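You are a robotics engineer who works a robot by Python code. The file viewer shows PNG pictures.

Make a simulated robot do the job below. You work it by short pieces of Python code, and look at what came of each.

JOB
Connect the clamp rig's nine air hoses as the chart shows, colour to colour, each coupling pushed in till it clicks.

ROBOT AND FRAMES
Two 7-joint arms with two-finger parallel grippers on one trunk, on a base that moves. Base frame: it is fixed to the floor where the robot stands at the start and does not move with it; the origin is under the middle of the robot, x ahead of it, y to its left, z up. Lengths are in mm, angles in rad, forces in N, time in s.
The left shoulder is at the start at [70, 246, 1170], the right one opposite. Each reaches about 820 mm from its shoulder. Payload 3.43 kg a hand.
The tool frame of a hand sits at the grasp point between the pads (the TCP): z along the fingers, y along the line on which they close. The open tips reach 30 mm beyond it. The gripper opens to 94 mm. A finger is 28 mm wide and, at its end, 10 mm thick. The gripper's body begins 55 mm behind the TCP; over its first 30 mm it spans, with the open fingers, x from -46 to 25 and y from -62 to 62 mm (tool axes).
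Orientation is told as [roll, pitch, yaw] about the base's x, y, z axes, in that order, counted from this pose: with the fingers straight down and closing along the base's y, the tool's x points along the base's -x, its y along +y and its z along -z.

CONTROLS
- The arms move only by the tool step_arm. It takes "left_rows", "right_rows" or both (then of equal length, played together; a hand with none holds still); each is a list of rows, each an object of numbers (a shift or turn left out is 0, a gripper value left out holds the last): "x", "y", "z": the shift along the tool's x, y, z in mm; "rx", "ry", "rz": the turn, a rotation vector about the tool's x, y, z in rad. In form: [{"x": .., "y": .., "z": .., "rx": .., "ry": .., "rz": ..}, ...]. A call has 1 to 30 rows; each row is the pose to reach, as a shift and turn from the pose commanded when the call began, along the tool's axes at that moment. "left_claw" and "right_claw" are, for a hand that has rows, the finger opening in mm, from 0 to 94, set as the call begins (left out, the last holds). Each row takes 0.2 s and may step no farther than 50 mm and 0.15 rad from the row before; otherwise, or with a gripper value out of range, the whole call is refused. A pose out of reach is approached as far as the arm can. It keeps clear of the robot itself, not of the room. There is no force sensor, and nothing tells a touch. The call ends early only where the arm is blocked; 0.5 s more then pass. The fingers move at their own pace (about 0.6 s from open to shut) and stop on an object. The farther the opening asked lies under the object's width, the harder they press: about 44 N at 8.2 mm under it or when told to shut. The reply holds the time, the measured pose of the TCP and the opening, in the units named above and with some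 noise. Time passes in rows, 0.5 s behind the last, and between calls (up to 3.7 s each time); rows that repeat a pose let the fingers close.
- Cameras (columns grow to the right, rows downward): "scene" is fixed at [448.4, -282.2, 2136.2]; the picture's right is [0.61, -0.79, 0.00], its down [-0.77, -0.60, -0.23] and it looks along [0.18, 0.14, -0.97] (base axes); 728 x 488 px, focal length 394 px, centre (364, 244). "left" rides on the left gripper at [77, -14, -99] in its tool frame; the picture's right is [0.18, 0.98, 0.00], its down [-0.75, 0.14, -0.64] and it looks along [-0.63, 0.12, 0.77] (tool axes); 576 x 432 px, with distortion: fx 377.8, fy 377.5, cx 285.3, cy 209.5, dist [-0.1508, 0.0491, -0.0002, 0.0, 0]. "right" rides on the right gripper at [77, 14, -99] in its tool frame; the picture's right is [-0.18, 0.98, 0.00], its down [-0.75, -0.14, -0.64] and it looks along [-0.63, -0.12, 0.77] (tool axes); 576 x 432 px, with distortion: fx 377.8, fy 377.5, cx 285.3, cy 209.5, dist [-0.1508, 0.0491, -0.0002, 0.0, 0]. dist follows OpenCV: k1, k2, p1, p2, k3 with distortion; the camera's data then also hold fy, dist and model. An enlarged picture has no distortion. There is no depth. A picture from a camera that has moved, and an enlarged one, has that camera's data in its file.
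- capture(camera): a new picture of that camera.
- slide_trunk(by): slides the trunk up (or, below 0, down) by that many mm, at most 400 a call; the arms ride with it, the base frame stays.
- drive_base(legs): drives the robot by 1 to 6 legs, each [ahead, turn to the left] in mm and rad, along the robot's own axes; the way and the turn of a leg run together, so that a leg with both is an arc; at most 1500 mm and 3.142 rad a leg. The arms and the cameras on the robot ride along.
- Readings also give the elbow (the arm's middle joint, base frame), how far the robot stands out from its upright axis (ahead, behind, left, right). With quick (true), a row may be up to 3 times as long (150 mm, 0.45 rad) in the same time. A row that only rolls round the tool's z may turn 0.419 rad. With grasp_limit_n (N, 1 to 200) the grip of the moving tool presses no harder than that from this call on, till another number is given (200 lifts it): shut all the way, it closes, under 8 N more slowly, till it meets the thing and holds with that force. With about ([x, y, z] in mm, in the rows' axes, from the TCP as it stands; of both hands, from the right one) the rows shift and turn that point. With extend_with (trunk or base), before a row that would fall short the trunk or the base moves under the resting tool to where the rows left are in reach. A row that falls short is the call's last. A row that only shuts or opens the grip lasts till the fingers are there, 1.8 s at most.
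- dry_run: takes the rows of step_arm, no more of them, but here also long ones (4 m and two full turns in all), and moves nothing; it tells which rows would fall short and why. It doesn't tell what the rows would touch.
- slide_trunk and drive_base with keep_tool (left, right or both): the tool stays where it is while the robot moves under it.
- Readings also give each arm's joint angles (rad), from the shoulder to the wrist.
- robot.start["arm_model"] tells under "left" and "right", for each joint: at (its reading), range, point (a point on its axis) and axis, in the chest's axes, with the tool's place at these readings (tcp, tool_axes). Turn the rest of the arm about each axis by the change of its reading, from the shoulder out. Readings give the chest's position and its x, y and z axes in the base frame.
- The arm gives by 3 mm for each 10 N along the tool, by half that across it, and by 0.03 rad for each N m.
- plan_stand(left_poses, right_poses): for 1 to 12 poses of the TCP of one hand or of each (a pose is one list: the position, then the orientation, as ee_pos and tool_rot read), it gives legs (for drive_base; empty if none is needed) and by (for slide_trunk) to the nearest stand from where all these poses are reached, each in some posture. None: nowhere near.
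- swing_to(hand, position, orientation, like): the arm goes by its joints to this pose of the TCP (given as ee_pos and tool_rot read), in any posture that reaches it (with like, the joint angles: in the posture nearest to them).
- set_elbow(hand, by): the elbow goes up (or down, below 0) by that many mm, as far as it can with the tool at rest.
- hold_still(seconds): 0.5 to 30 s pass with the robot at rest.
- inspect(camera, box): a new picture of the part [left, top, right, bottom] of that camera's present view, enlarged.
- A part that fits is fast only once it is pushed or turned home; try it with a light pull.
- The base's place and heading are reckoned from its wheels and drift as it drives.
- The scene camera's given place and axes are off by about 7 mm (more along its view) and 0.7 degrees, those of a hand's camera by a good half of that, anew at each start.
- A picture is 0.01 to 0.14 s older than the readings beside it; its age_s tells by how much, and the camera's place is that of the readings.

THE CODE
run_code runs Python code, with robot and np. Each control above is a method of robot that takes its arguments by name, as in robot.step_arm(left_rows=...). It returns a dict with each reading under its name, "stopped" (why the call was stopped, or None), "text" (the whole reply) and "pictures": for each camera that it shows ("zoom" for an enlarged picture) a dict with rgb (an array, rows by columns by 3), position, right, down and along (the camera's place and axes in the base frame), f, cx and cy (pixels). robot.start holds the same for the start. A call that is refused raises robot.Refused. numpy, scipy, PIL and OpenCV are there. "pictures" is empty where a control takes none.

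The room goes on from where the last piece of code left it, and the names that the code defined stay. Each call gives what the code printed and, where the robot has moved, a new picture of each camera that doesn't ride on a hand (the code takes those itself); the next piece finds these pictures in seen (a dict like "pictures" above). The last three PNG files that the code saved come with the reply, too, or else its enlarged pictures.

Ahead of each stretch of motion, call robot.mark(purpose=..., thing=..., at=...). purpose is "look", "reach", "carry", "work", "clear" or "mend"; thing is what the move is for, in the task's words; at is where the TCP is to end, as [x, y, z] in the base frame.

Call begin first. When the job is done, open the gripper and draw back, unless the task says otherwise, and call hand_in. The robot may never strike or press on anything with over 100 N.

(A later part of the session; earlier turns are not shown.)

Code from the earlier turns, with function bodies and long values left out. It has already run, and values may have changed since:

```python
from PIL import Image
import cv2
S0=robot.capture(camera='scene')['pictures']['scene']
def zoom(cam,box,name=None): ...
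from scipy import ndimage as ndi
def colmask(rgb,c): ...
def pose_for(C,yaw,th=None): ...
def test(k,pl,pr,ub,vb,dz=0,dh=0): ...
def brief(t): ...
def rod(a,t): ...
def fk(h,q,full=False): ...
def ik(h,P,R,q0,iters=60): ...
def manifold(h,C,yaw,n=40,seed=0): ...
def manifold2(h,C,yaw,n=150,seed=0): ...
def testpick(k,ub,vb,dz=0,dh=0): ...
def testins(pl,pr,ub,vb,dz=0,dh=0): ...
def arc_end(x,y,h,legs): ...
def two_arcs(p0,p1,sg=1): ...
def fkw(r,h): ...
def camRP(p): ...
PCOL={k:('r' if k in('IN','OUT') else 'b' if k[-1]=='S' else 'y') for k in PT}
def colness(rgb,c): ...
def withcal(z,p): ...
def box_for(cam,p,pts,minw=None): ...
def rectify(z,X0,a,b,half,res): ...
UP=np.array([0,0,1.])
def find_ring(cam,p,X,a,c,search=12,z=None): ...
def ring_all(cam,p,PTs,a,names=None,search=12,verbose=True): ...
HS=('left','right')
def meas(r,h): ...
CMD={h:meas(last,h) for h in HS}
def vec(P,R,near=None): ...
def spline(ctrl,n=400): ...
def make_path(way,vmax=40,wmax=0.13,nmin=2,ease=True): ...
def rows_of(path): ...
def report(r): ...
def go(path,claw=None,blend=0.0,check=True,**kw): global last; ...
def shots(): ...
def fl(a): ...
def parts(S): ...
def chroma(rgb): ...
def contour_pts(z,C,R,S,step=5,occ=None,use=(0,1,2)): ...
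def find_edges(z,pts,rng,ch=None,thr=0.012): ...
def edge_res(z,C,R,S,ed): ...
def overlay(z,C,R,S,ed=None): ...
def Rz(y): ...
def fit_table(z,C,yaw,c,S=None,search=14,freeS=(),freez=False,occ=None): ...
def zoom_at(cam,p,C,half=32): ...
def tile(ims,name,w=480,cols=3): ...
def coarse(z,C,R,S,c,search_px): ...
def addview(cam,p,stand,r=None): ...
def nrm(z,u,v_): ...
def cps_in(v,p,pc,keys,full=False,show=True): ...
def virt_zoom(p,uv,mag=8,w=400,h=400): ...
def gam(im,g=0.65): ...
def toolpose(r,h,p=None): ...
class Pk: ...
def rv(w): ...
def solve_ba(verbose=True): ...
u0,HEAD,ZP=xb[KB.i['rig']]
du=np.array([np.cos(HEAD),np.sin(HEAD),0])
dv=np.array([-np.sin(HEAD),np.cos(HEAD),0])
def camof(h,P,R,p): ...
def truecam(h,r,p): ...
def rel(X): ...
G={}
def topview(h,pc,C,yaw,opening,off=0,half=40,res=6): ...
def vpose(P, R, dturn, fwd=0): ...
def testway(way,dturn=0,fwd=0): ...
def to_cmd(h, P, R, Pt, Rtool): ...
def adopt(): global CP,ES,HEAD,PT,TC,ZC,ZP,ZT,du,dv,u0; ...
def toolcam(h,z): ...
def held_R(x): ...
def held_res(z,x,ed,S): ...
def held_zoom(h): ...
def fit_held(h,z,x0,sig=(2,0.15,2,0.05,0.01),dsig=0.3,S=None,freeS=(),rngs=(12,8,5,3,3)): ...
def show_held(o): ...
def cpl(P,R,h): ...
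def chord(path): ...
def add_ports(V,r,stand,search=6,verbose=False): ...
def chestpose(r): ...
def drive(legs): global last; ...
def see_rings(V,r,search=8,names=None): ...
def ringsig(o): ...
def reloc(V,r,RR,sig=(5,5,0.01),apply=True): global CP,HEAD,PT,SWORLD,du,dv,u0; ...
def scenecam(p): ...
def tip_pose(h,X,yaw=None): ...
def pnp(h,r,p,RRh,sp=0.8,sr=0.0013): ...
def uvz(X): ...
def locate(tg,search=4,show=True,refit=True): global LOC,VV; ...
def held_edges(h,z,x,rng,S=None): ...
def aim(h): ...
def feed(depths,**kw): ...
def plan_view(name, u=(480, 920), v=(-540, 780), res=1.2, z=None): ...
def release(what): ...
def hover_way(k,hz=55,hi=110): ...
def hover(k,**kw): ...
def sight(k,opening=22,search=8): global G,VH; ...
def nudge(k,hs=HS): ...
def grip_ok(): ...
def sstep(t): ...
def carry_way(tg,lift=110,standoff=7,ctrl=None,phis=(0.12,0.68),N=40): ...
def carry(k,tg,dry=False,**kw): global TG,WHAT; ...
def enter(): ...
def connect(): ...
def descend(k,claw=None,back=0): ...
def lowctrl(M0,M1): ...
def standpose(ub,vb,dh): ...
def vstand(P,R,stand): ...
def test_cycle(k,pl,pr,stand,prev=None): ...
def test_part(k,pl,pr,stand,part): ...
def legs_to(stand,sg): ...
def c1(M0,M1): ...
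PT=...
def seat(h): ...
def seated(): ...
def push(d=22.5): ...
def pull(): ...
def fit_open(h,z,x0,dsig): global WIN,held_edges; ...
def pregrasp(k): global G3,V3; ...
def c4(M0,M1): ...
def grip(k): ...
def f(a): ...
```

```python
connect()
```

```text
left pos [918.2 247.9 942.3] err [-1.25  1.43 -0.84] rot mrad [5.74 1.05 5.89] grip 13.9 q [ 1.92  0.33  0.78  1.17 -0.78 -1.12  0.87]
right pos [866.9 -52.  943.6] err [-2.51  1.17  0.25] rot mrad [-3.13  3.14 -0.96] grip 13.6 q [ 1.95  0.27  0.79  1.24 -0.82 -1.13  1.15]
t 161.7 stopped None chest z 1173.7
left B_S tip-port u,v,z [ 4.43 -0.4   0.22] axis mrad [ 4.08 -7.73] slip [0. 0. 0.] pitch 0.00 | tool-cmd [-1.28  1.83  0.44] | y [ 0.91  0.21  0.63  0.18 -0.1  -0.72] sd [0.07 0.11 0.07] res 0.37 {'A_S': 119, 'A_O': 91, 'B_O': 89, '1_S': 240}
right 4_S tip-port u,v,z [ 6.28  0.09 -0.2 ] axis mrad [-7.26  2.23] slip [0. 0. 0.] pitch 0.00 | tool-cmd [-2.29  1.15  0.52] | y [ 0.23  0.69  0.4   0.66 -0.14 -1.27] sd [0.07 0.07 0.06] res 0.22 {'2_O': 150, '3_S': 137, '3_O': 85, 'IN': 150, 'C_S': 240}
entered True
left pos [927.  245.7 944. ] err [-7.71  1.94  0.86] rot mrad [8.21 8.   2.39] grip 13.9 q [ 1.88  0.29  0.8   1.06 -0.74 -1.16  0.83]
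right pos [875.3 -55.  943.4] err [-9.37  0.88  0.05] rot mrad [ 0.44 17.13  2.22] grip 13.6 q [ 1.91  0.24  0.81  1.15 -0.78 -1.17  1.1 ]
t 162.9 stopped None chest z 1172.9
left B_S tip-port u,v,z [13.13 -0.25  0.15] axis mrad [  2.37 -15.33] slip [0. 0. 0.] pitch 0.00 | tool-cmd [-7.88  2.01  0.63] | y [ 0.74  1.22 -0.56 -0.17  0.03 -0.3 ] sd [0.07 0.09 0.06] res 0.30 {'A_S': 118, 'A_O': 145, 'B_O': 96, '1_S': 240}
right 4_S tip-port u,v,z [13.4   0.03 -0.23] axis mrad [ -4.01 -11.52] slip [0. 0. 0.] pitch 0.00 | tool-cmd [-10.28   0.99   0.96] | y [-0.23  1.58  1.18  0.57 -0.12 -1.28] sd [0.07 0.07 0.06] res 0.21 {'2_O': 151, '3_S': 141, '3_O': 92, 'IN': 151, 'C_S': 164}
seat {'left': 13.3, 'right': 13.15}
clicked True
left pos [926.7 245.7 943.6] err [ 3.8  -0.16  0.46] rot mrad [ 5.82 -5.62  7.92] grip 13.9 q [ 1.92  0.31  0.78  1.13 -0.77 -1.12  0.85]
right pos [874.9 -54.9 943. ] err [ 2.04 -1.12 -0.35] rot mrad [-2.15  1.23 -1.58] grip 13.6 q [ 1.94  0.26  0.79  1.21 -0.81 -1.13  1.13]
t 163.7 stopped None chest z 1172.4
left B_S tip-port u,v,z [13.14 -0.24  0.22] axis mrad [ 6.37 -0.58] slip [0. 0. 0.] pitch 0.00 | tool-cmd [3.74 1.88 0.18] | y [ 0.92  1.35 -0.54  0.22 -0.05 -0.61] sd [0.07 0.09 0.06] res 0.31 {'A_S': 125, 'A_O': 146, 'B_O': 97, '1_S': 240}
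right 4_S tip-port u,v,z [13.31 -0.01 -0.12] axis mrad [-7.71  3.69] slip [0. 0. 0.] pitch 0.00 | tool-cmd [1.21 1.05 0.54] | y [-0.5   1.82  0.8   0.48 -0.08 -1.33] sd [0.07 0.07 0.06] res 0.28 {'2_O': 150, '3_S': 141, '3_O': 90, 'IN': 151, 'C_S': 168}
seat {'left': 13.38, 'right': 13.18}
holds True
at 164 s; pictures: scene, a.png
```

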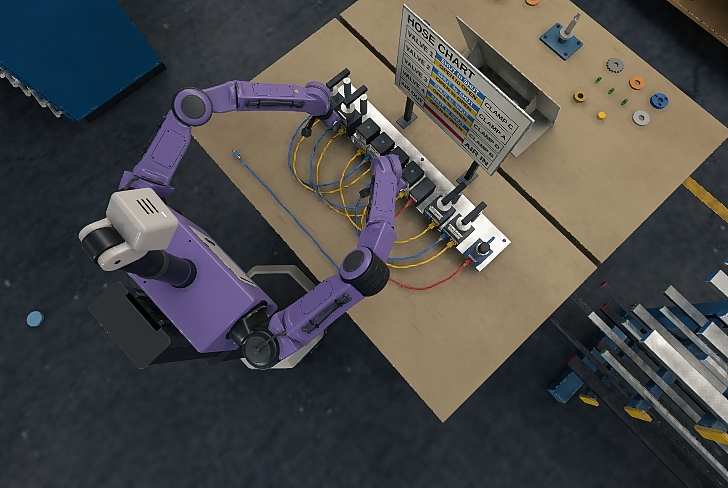

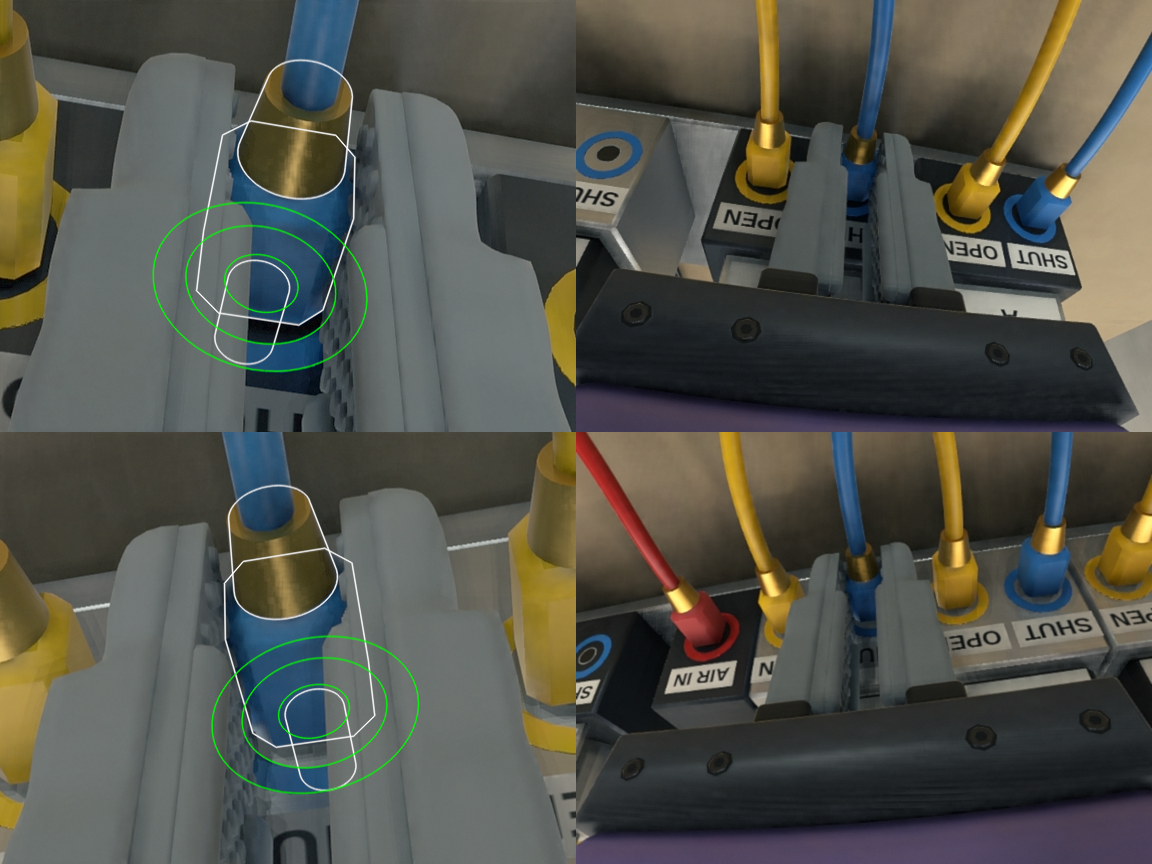

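```python
release('blue hose, now connected')
hover(7,hz=48,hi=100)
sight(7)
```

```text
left pos [904.7 248.4 994.3] err [-0.48 -0.61 -0.84] rot mrad [ 0.72  1.39 -1.23] grip 21.7 q [ 2.05  0.38  0.79  1.28 -0.73 -1.19  0.91]
right pos [856.3 -50.9 995.1] err [ 1.17 -0.27 -0.25] rot mrad [-1.18  0.72 -1.36] grip 21.5 q [ 2.07  0.3   0.81  1.32 -0.77 -1.21  1.19]
t 165.9 stopped None chest z 1173.0
left pos [649.9 444.4 960.4] err [-0.36 -0.05 -0.11] rot mrad [-0.29 -5.03  2.16] grip 21.7 q [ 2.84  0.47 -0.06  2.33 -0.9  -0.85  2.48]
right pos [555.1 -95.1 961. ] err [-1.1  -0.92  0.49] rot mrad [-4.66  2.35  2.96] grip 21.5 q [ 2.79  0.13  0.34  2.42 -0.57 -0.78  2.8 ]
t 169.6 stopped None chest z 1171.4
left C [562.03 560.56 886.32] moved [-0.42 -3.41  0.  ] dyaw -0.000 mad 0.62 133 | free dz -1.27 mad 0.54
right C [563.55  -8.13 886.32] moved [-0.58 -0.09  0.  ] dyaw -0.000 mad 1.13 137 | free dz -2.34 mad 0.55
at 170 s; pictures: scene, a.png
```

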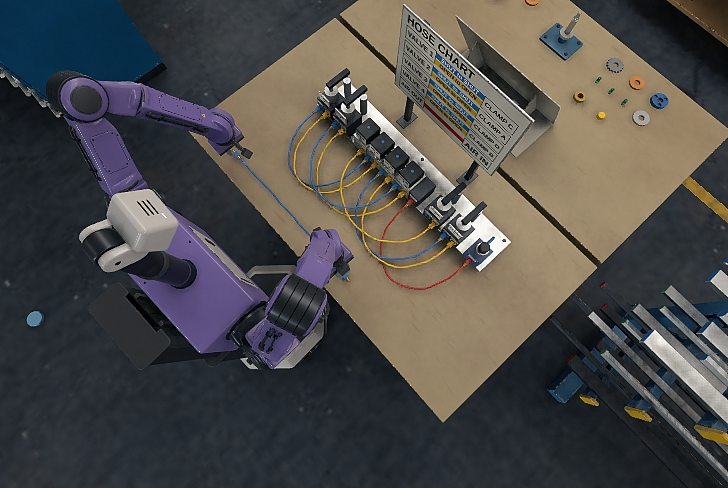

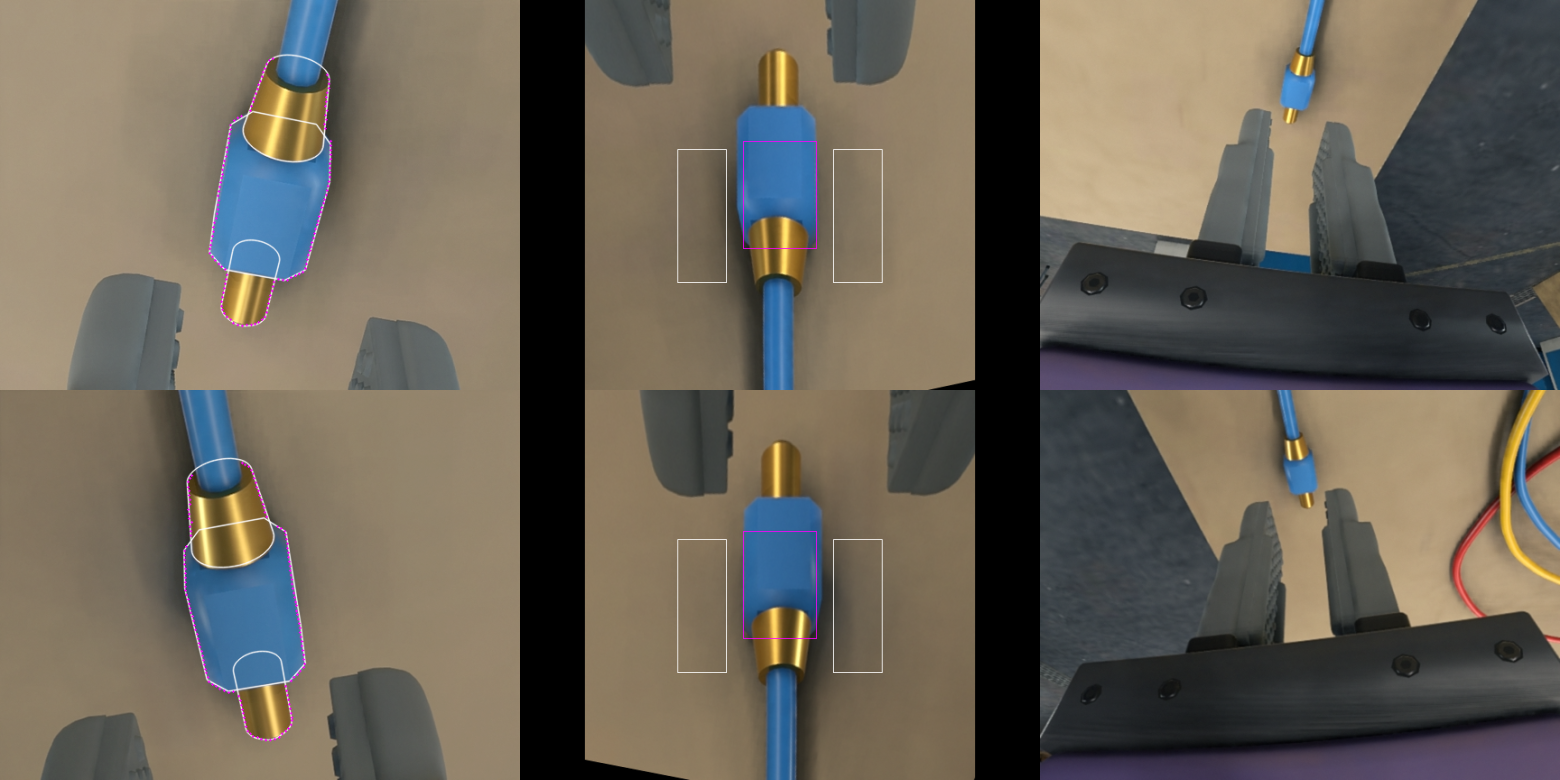

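```python
G['left']['C']=G['left']['C']-dv*1.0;G['right']['C']=G['right']['C']+dv*0.7
descend(7);print(grip_ok())
if grip_ok(): grip(7);carry(7,{'left':'1_S','right':'C_S'},dry=True,phis=(0.1,0.66),lift=120)
```

```text
left pos [648.5 440.5 913. ] err [-0.97  0.2   1.12] rot mrad [ 0.46 -5.62  3.36] grip 21.7 q [ 2.65  0.43 -0.04  2.3  -1.07 -0.7   2.6 ]
right pos [556.8 -93.1 913.1] err [ 0.3  -0.07  2.24] rot mrad [-0.86 -3.14 -3.88] grip 21.4 q [ 2.65 -0.09  0.28  2.38 -0.56 -0.5   2.71]
t 171.0 stopped None chest z 1172.1
left plane [-7.44  0.45 29.45] size [-7.69  0.5  29.81] yaw 0.001 {0: (50, 0.1, 0.6), 1: (30, 0.0, 0.4), 2: (31, 0.1, 0.6), 3: (22, 0.0, 0.2)} | tip over table 2.4, front corner at 6.4, side 0.5
right plane [-8.04 -0.8  29.27] size [-8.35 -0.84 29.72] yaw 0.002 {0: (53, 0.1, 0.6), 1: (33, -0.1, 0.5), 2: (33, 0.4, 1.1), 3: (22, 0.1, 0.1)} | tip over table 2.1, front corner at 5.8, side -0.8
True
left pos [648.9 440.4 912.8] err [-0.57  0.1   0.92] rot mrad [-0.32 -4.88  3.68] grip 13.6 q [ 2.65  0.43 -0.03  2.3  -1.07 -0.7   2.6 ]
right pos [555.9 -92.9 912.1] err [-0.6   0.13  1.24] rot mrad [ 1.04  0.84 -0.06] grip 13.6 q [ 2.65 -0.08  0.28  2.38 -0.56 -0.51  2.71]
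t 172.4 stopped None chest z 1171.9
left held [-7.62 -0.02 28.82] [-0.12  0.08] moved [ 0.34 -0.02  0.37] tip [-31.19   0.02  34.31] {0: (5, -0.1, 0.1), 1: (16, 0.4, 0.5), 2: (41, 0.2, 0.6), 3: (22, 0.2, 0.5)}
right held [-8.07 -0.01 28.77] [ 0.15 -0.22] moved [ 0.19 -0.01  0.23] tip [-31.67  -0.1   34.15] {0: (4, 0.1, 0.1), 1: (17, 1.9, 1.9), 2: (42, 0.7, 1.1), 3: (22, -0.1, 0.3)}
19 chord [523. 522. 521. 519. 514. 506. 496. 484. 469. 453. 434. 414. 392. 369. 348. 347. 347. 347. 347.]
left
[[ 563.  566.  577.  595.  612.  629.  646.  663.  681.  697.  714.  731.  747.  764.  788.  814.  836.  852.  860.]
 [ 560.  557.  549.  535.  522.  506.  488.  470.  449.  428.  406.  383.  360.  337.  313.  307.  305.  305.  305.]
 [ 900.  930.  965.  986.  997. 1004. 1008. 1010. 1011. 1011. 1010. 1008. 1006. 1001.  991.  966.  936.  920.  917.]]
right
[[ 565.  568.  579.  597.  614.  631.  647.  664.  681.  698.  715.  731.  748.  764.  788.  814.  836.  852.  860.]
 [  -8.  -10.  -18.  -28.  -35.  -41.  -46.  -49.  -51.  -51.  -50.  -48.  -44.  -38.  -35.  -40.  -42.  -42.  -42.]
 [ 900.  929.  964.  986.  996. 1003. 1007. 1009. 1011. 1011. 1010. 1008. 1005. 1001.  991.  966.  936.  920.  917.]]
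every row is in reach
at 172 s; pictures: scene, a.png, b.png
```

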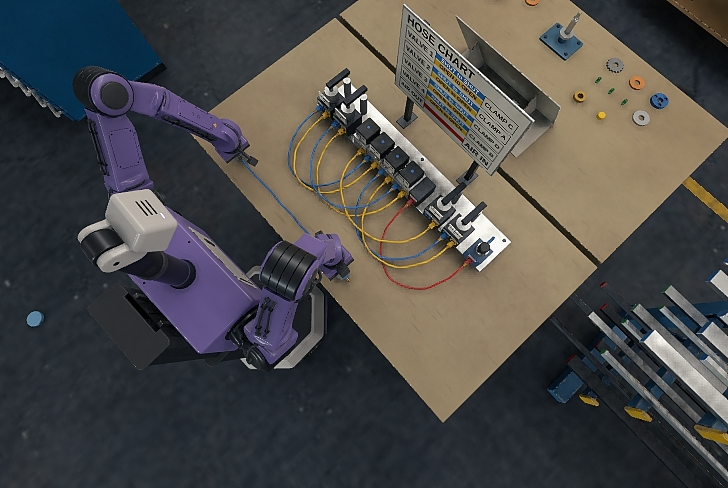

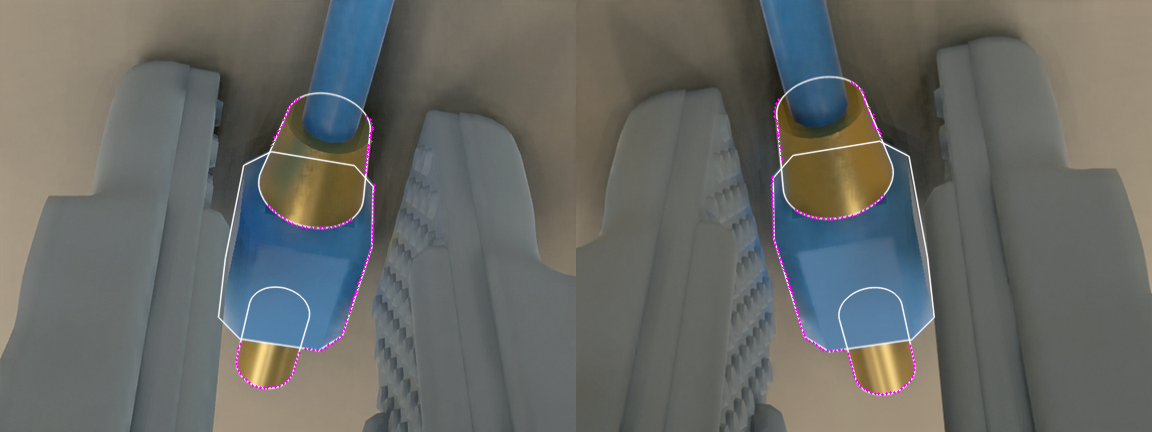

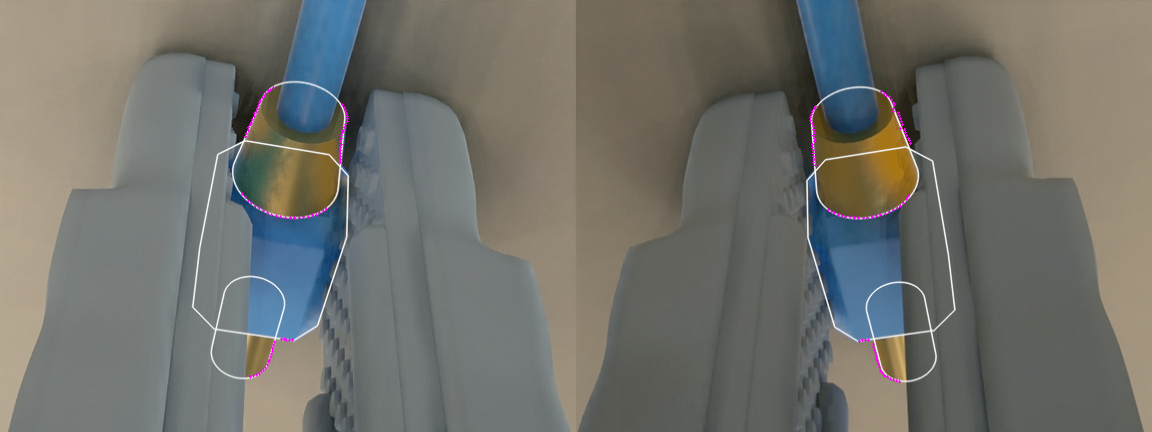

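```python
carry(7,{'left':'1_S','right':'C_S'},phis=(0.1,0.66),lift=120)
```

```text
19 chord [523. 522. 521. 519. 514. 506. 496. 484. 469. 453. 434. 414. 392. 369. 348. 347. 347. 347. 347.]
left pos [888.3 153.3 941. ] err [ 1.66  1.25 -2.08] rot mrad [ 0.11 -0.67  3.59] grip 13.6 q [ 1.92  0.15  0.83  1.17 -0.79 -1.13  1.06]
right pos [ 824.3 -190.1  943. ] err [-1.16 -0.32  0.18] rot mrad [ 0.98 -1.01  1.05] grip 13.6 q [ 2.14  0.56  0.56  1.49 -0.85 -0.98  0.92]
t 177.1 stopped None chest z 1170.2
left 1_S tip-port u,v,z [-5.24  2.27 -0.97] axis mrad [ 7.93 -1.  ] slip [ 0.02  0.1  -0.01] pitch 0.01 | tool-cmd [ 1.72  1.98 -1.  ] | y [ 0.58  0.6   0.6   0.05 -0.07 -0.95] sd [0.06 0.08 0.07] res 0.39 {'A_O': 152, 'B_S': 129, 'B_O': 147, '1_S': 79, '1_O': 87, '2_S': 141, '2_O': 147}
right C_S tip-port u,v,z [-7.94 -0.03 -0.09] axis mrad [-5.95 17.58] slip [ 0.09 -0.06  0.06] pitch 0.82 | tool-cmd [-1.05  0.03 -0.53] | y [ 0.1   0.95 -0.7   0.63 -0.05 -0.53] sd [0.07 0.1  0.08] res 0.17 {'4_O': 151, 'IN': 143, 'C_S': 58, 'D_S': 130, 'D_O': 150}
at 177 s; pictures: scene, a.png
```

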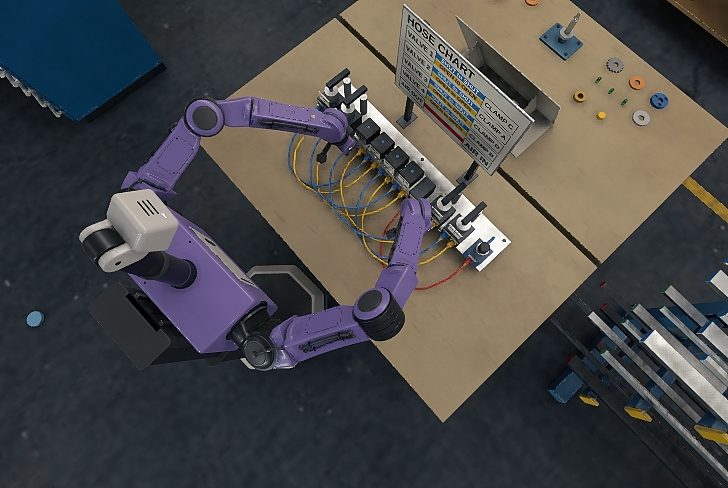

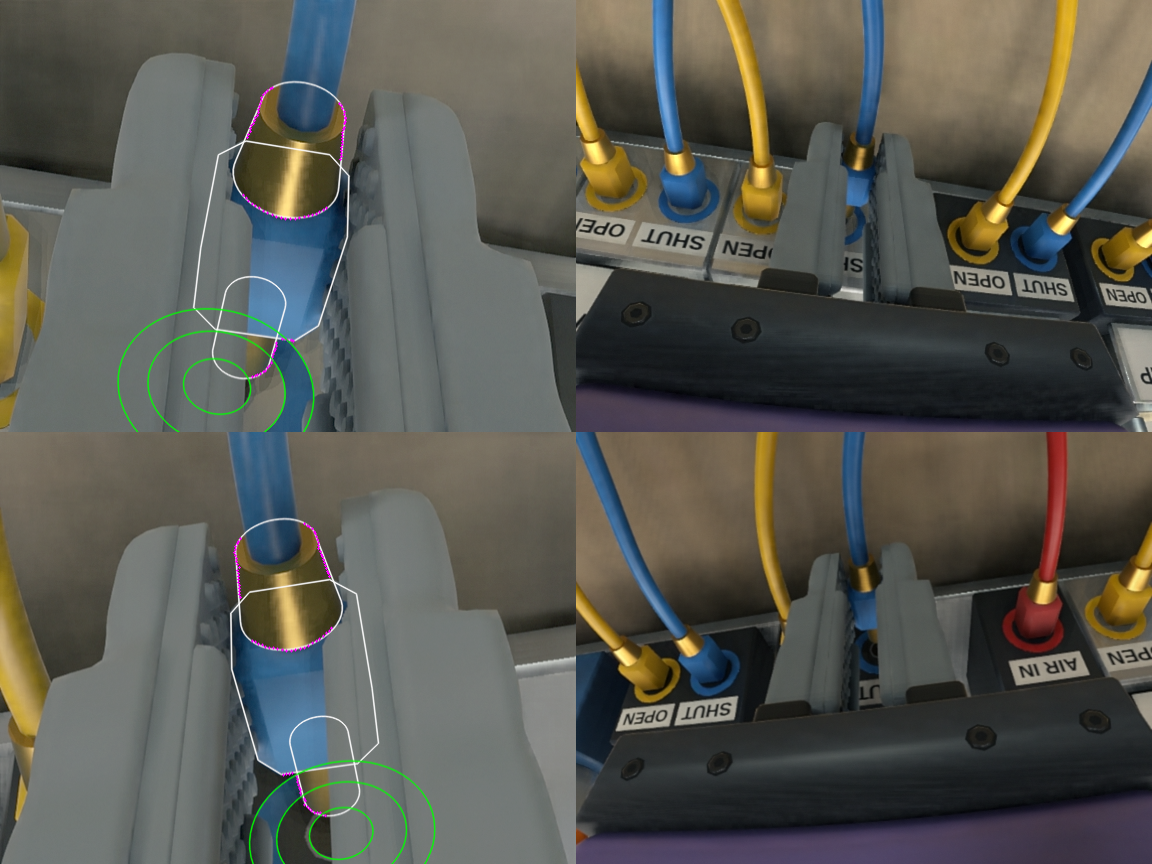

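```python
connect()
```

```text
left pos [897.7 149.2 943. ] err [-0.6   1.52 -1.05] rot mrad [2.74 5.43 5.13] grip 13.6 q [ 1.88  0.12  0.84  1.07 -0.76 -1.17  1.03]
right pos [ 836.4 -192.8  941.4] err [-3.77 -0.44 -1.51] rot mrad [1.69 1.06 2.15] grip 13.6 q [ 2.1   0.54  0.58  1.41 -0.8  -1.    0.88]
t 178.5 stopped None chest z 1169.7
left 1_S tip-port u,v,z [ 4.95 -0.29 -0.1 ] axis mrad [ 5.57 -7.74] slip [0. 0. 0.] pitch 0.00 | tool-cmd [-0.15  1.78 -0.86] | y [ 1.12  0.11 -0.23 -0.54  0.06 -1.06] sd [0.06 0.08 0.06] res 1.07 {'A_O': 152, 'B_S': 126, 'B_O': 149, '1_S': 43, '1_O': 84, '2_S': 142, '2_O': 149}
right C_S tip-port u,v,z [ 4.69  0.18 -0.43] axis mrad [-2.45 -0.25] slip [0. 0. 0.] pitch 0.00 | tool-cmd [-3.17  0.04 -0.41] | y [ 0.61  0.85  0.96  0.42 -0.15 -0.79] sd [0.07 0.1  0.06] res 0.25 {'4_O': 149, 'IN': 146, 'D_S': 147, 'D_O': 152}
entered True
left pos [907.5 147.9 943.4] err [-6.06  2.93 -0.65] rot mrad [10.05 12.89  4.24] grip 13.6 q [ 1.84  0.08  0.85  0.96 -0.72 -1.22  0.99]
right pos [ 845.  -194.1  942.5] err [-10.43   0.97  -0.41] rot mrad [ 0.5  14.86  3.16] grip 13.6 q [ 2.04  0.53  0.63  1.32 -0.78 -1.05  0.85]
t 179.8 stopped None chest z 1170.8
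left 1_S tip-port u,v,z [13.52 -0.21 -0.18] axis mrad [  5.58 -16.28] slip [0. 0. 0.] pitch 0.00 | tool-cmd [-6.85  1.74 -0.61] | y [ 0.    0.04  0.01 -0.83  0.15 -0.85] sd [0.06 0.07 0.05] res 0.31 {'A_O': 125, 'B_S': 126, 'B_O': 150, '1_O': 92, '2_S': 145, '2_O': 150}
right C_S tip-port u,v,z [13.69  0.11 -0.47] axis mrad [ -0.54 -11.93] slip [0. 0. 0.] pitch 0.00 | tool-cmd [-9.37 -0.01 -0.  ] | y [ 1.03  0.51  0.46  0.31 -0.11 -0.31] sd [0.06 0.09 0.06] res 0.14 {'4_O': 121, 'IN': 146, 'D_S': 147, 'D_O': 153}
seat {'left': 13.32, 'right': 13.17}
clicked True
left pos [906.3 148.1 943.2] err [ 4.55  1.03 -0.85] rot mrad [ 1.21 -5.3   6.65] grip 13.6 q [ 1.87  0.12  0.85  1.05 -0.78 -1.18  1.03]
right pos [ 844.6 -193.9  942. ] err [ 0.98 -0.92 -0.91] rot mrad [-0.42 -1.51  0.95] grip 13.6 q [ 2.08  0.54  0.61  1.38 -0.81 -1.02  0.88]
t 181.0 stopped None chest z 1171.2
left 1_S tip-port u,v,z [13.52 -0.16 -0.08] axis mrad [7.16 2.56] slip [0. 0. 0.] pitch 0.00 | tool-cmd [ 4.66  1.83 -1.23] | y [ 1.   -0.06 -0.56  0.14 -0.04 -1.09] sd [0.06 0.07 0.05] res 0.24 {'A_O': 128, 'B_S': 124, 'B_O': 149, '1_O': 93, '2_S': 143, '2_O': 149}
right C_S tip-port u,v,z [13.58  0.05 -0.31] axis mrad [-4.25  4.01] slip [0. 0. 0.] pitch 0.00 | tool-cmd [ 2.1   0.04 -0.46] | y [ 0.68  0.89  0.82  0.39 -0.13 -0.51] sd [0.06 0.09 0.06] res 0.24 {'4_O': 119, 'IN': 145, 'D_S': 132, 'D_O': 152}
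seat {'left': 13.43, 'right': 13.24}
holds True
at 181 s; pictures: scene, a.png
```

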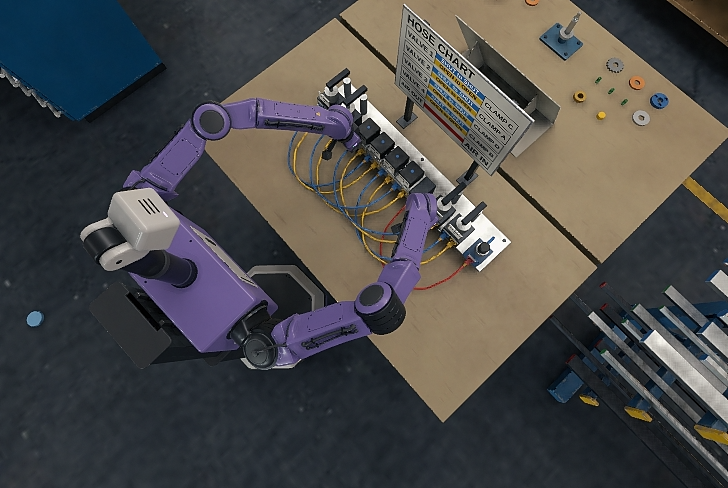

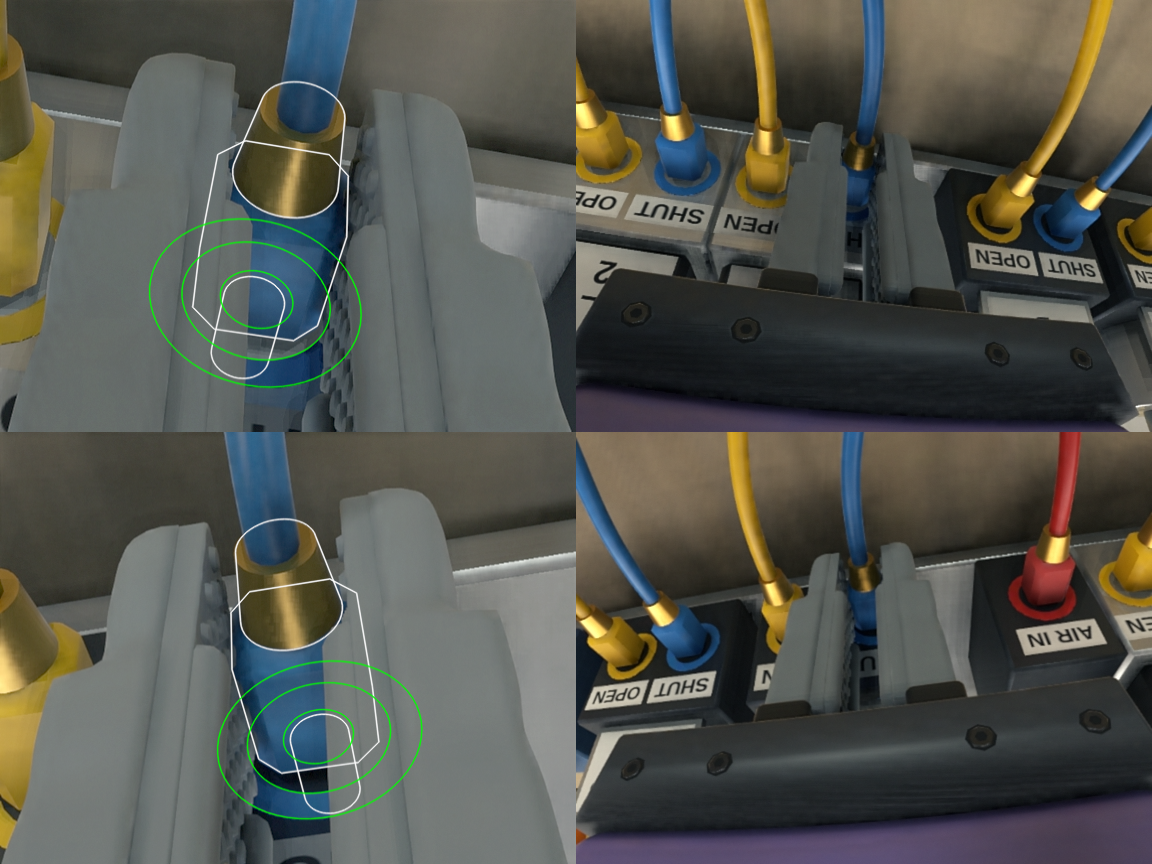

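```python
release('last blue hose, now connected')
way={}
for h,vv in(('left',400),('right',-70)):
    P,R=CMD[h];way[h]=[(P+UP*70-du*40,R),pose_for(du*640+dv*vv+UP*1120,HEAD)]
robot.mark(purpose='clear',thing='connected hoses and clamp rig',at=fl(way['left'][-1][0]))
go(make_path(way),claw={h:94 for h in HS})
plan_view('a.png',u=(620,960),v=(-300,560),res=2.0)
V=shots();tile([V[h]['rgb'][::-1,::-1] for h in HS],'b.png',w=800,cols=2)
z=zoom('scene',[385,0,545,180]);
sc=withcal(z,scenecam(S0))
src=np.float32([[184,12],[538,326],[422,476],[161,228]])
z=robot.inspect(camera='scene',box=[380,0,560,180])['pictures']['zoom']
Image.fromarray(cv2.warpPerspective(z['rgb'],cv2.getPerspectiveTransform(src,np.float32([[0,0],[800,0],[800,560],[0,560]])),(800,560),flags=cv2.INTER_CUBIC)).save('c.png')
```

```text
left pos [883.6 150.4 996.8] err [-0.42  0.18  0.75] rot mrad [ 1.52 -4.67 -1.76] grip 21.6 q [ 2.02  0.17  0.85  1.21 -0.72 -1.22  1.08]
right pos [ 826.2 -190.2  994.9] err [ 0.3  -0.37 -0.01] rot mrad [ 0.09 -1.45  1.09] grip 21.8 q [ 2.23  0.59  0.6   1.49 -0.78 -1.11  0.93]
t 183.7 stopped None chest z 1170.1
left pos [ 687.5  283.1 1146.2] err [-0.19 -0.98  0.02] rot mrad [ 0.06 -1.2   3.64] grip 94.1 q [ 2.73  0.84  0.83  2.13 -0.6  -1.55  1.39]
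right pos [ 605.3 -178.2 1146.5] err [-0.17  0.48  0.32] rot mrad [ 2.89 -0.63  1.6 ] grip 94.1 q [ 2.98  1.23  0.62  2.25 -0.61 -1.87  1.51]
t 186.2 stopped None chest z 1170.6
at 186 s; pictures: scene, a.png, b.png, c.png
```

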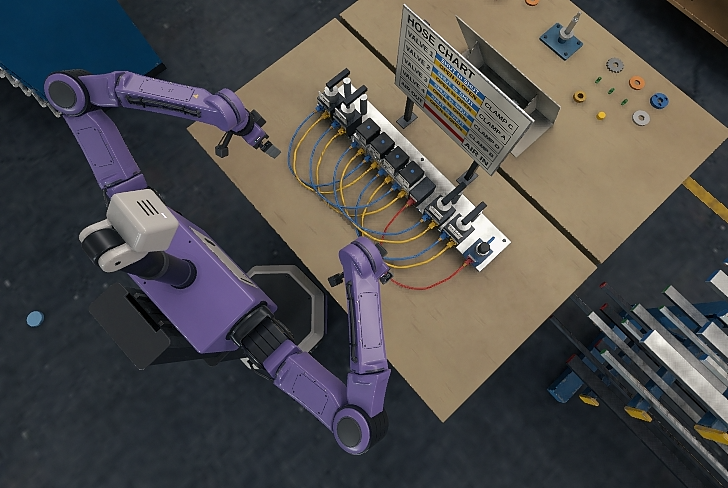

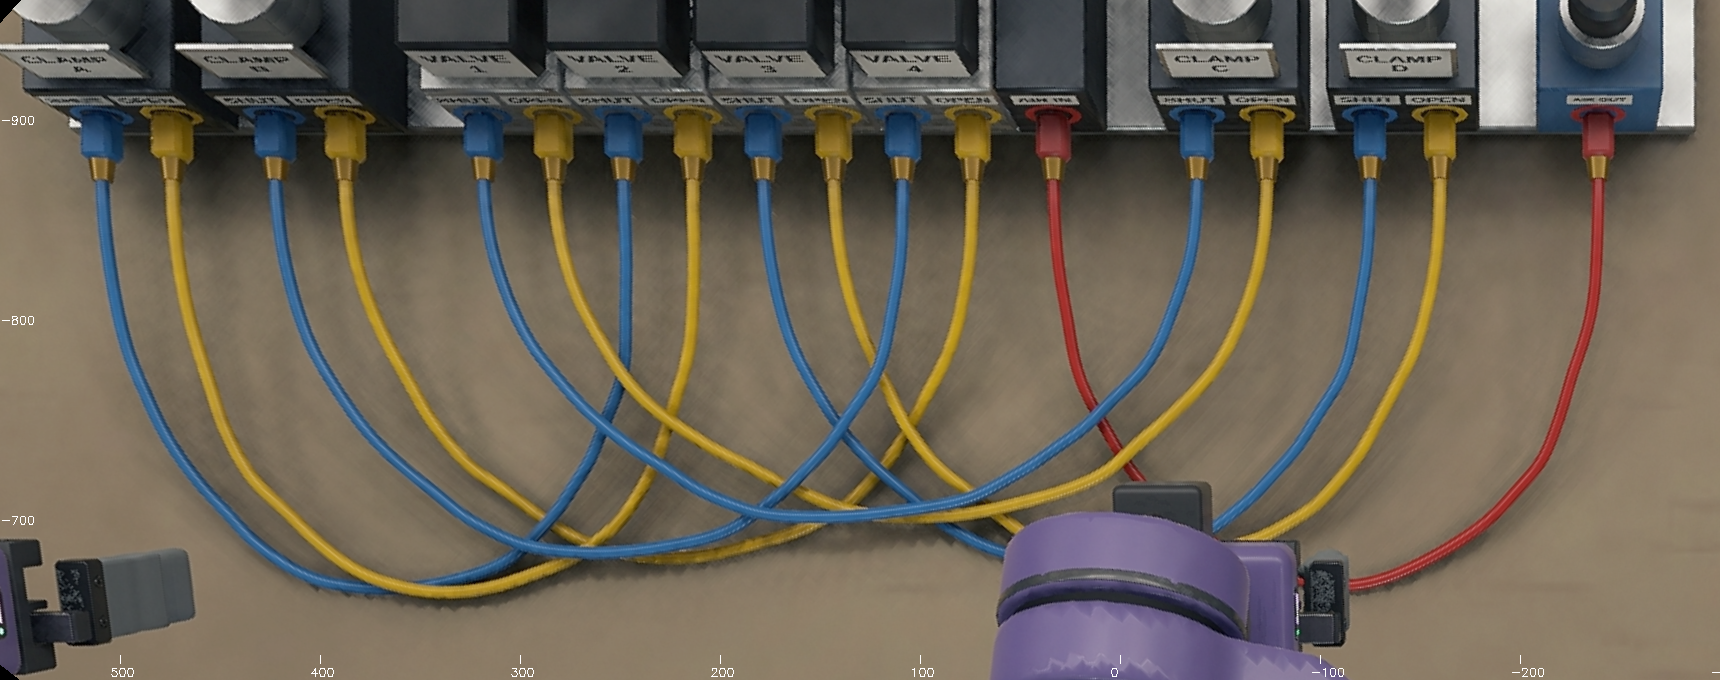

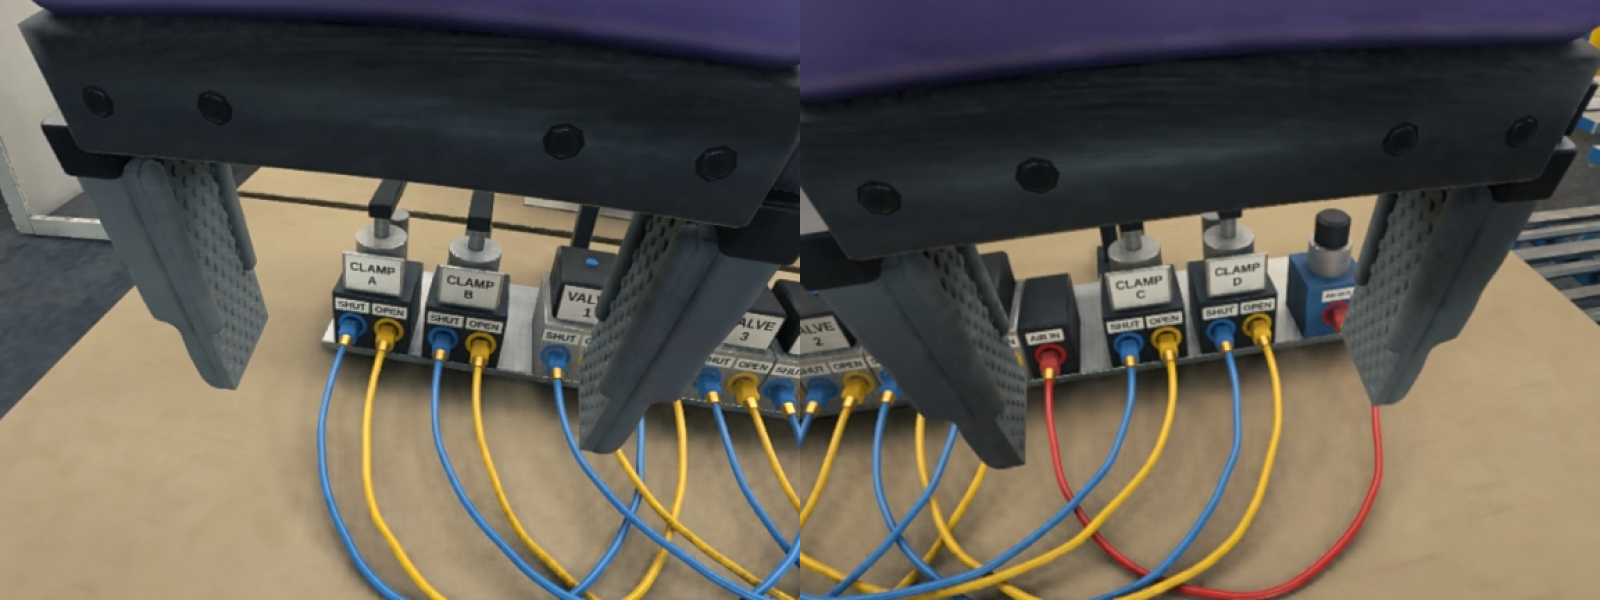

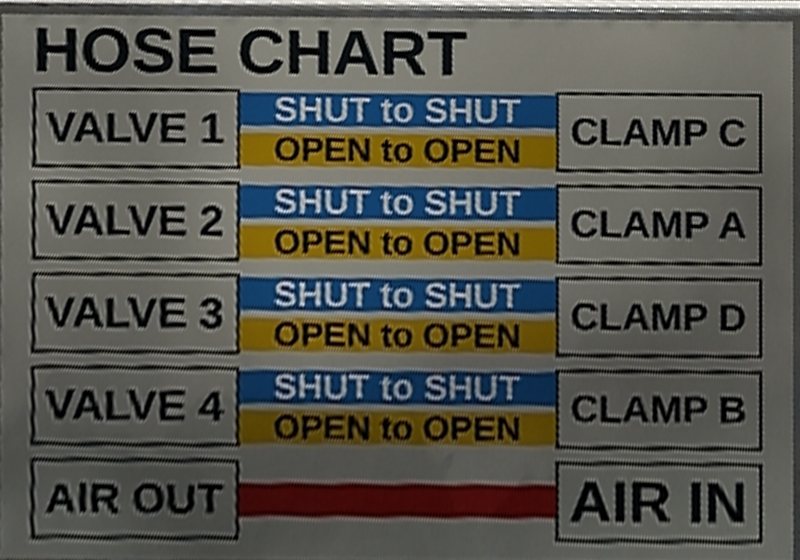

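```python
S1=robot.capture(camera='scene')['pictures']['scene'];sc=scenecam(S1);strips=[];out={}
for k,X in PT.items():
    z=withcal(zoom('scene',box_for('scene',sc,[X-du*20+a*du*30+b*dv*20 for a in(-1,1) for b in(-1,1)])),sc)
    im=rectify(z,X-du*18,-dv,-du,30,6)[:,90:271];strips.append(im)
    w=(colmask(im,'y')|colmask(im,PCOL[k]))[:,50:131].sum(1)/6.;rows=np.arange(len(w))/6.-12
    sel=(rows>24);out[k]=round(float(rows[sel][np.where(ndi.uniform_filter1d(w,3)[sel]>7.6)[0].max()]),1) if (w[sel]>7.6).any() else None
print(out)
im=np.vstack([np.hstack(strips[:9]),np.hstack(strips[9:])]).copy()
for y in(int((12+32.5)*6),361+int((12+32.5)*6)): im[y,::3]=255
Image.fromarray(gam(im,0.8)).save('a.png')
Image.fromarray(np.hstack([S0['rgb'],S1['rgb']])).save('b.png')
zoom('scene',[400,195,520,275],'c.png');
```

```text
Traceback (most recent call last):
  File "code94", line 7, in <module>
    sel=(rows>24);out[k]=round(float(rows[sel][np.where(ndi.uniform_filter1d(w,3)[sel]>7.6)[0].max()]),1) if (w[sel]>7.6).any() else None
                                               ~~~~~~~~~~~~~~~~~~~~~~~~~~~~~~~~~~~~~~~~~~~~~~~~~~~^^
ValueError: zero-size array to reduction operation maximum which has no identity
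at 186 s; pictures: 2152_zoom.png, 2153_zoom.png
```

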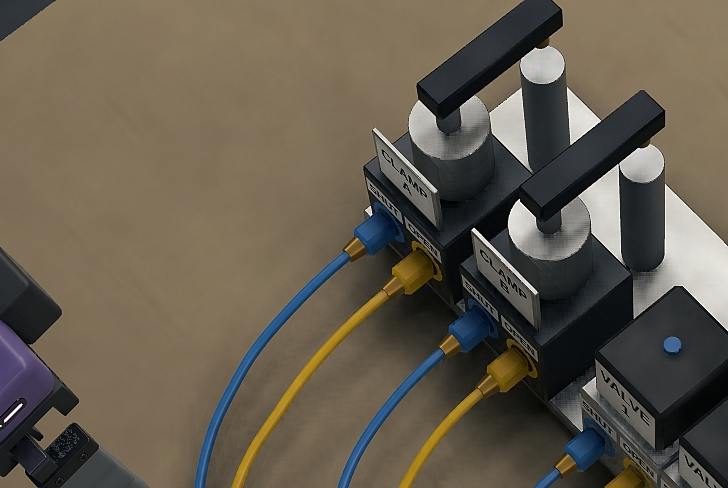

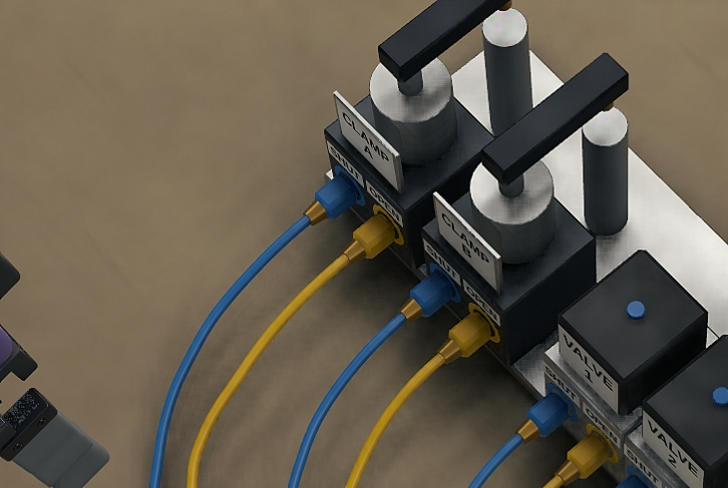

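```python
strips=[]
for k,X in PT.items():
    z=withcal(zoom('scene',box_for('scene',sc,[X-du*20+a*du*30+b*dv*20 for a in(-1,1) for b in(-1,1)])),sc)
    s_=rectify(z,X-du*18,-dv,-du,30,6)[:,90:271].copy();cv2.putText(s_,k,(4,350),0,0.6,(255,255,255),1);strips.append(s_)
im=np.vstack([np.hstack(strips[:9]),np.hstack(strips[9:])]).copy()
for y in(int((12+32.5)*6),361+int((12+32.5)*6)): im[y,::3]=255
Image.fromarray(gam(im,0.8)).save('a.png')
Image.fromarray(np.hstack([S0['rgb'],S1['rgb']])).save('b.png')
zoom('scene',[400,195,520,275],'c.png');
```

```text
at 186 s; pictures: a.png, b.png, c.png
```

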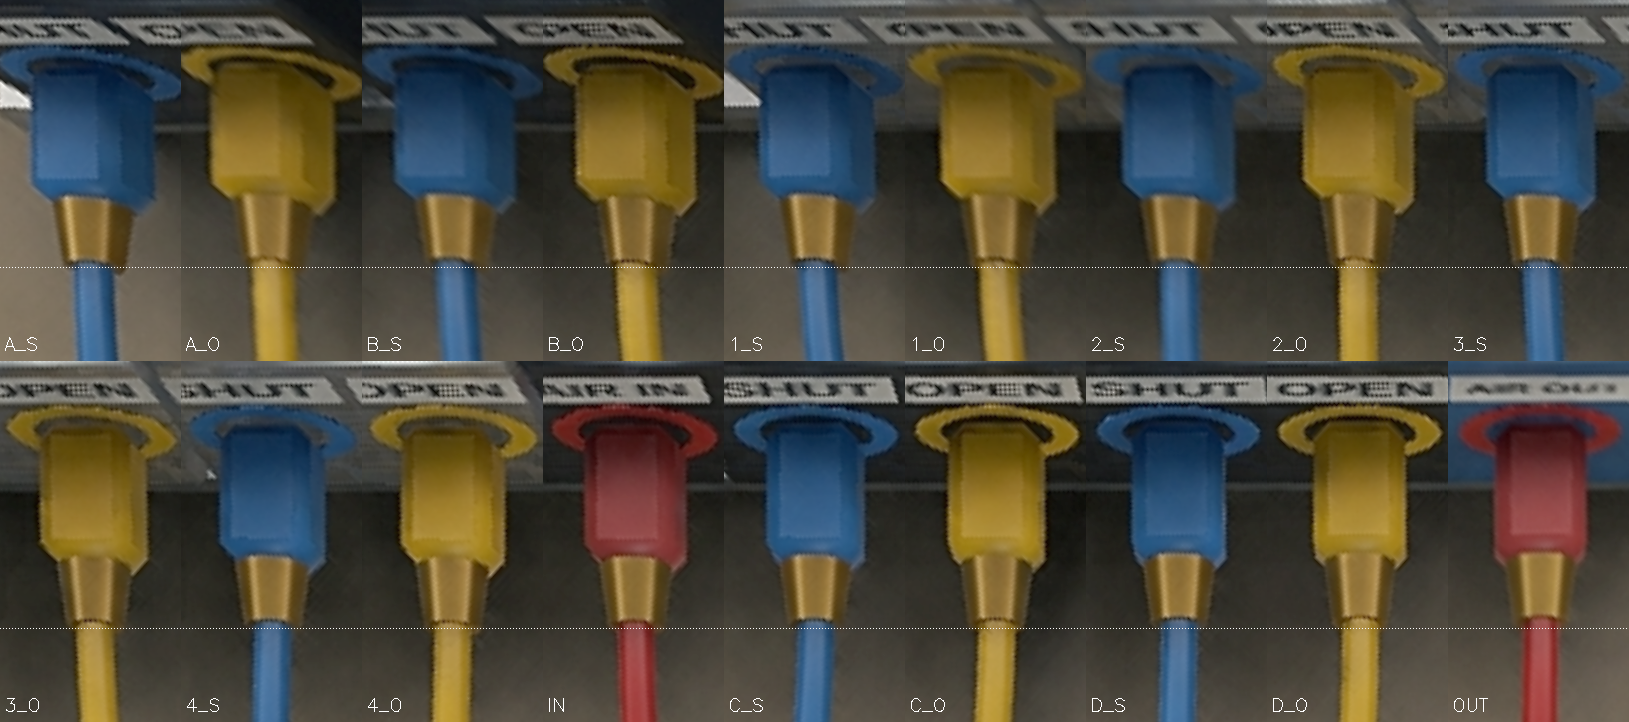

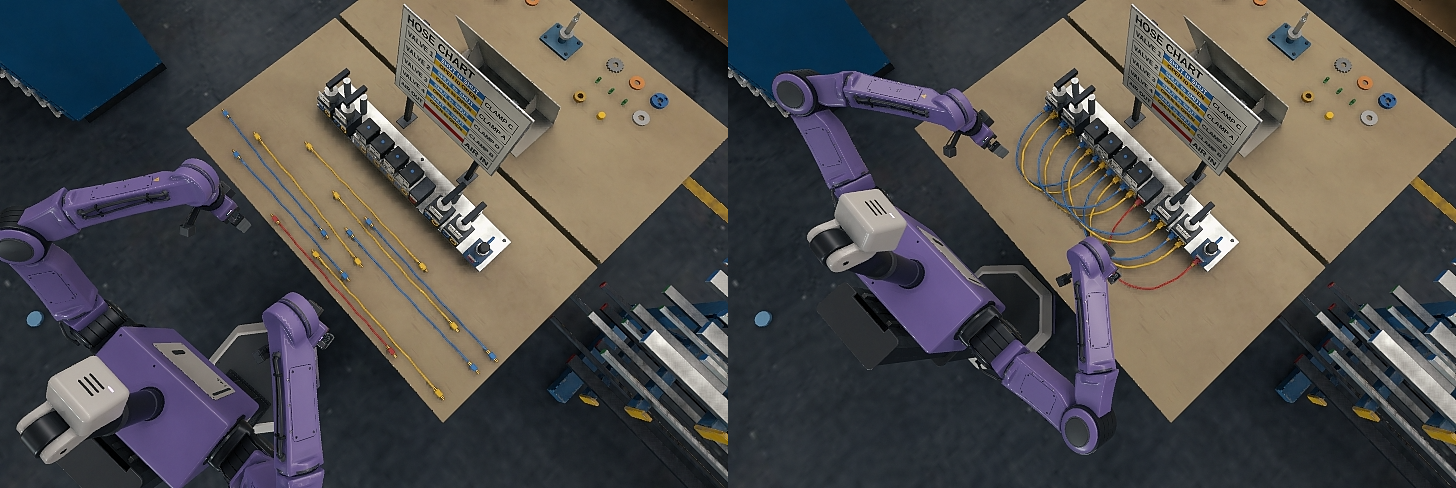

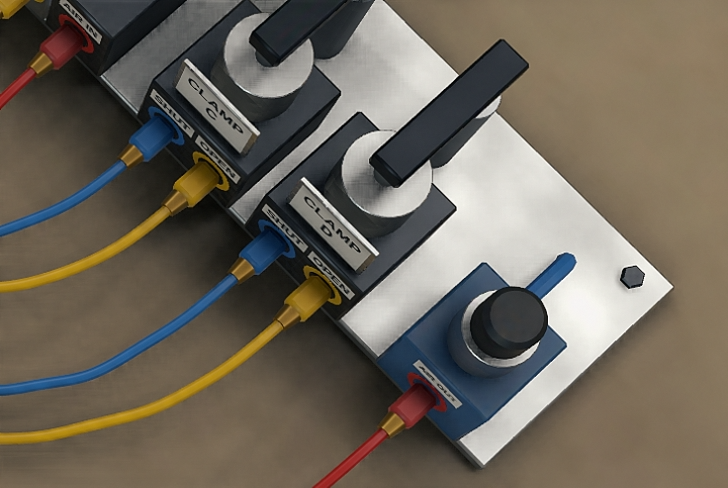

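Request:
hand_in()

```text
Handed in.
```

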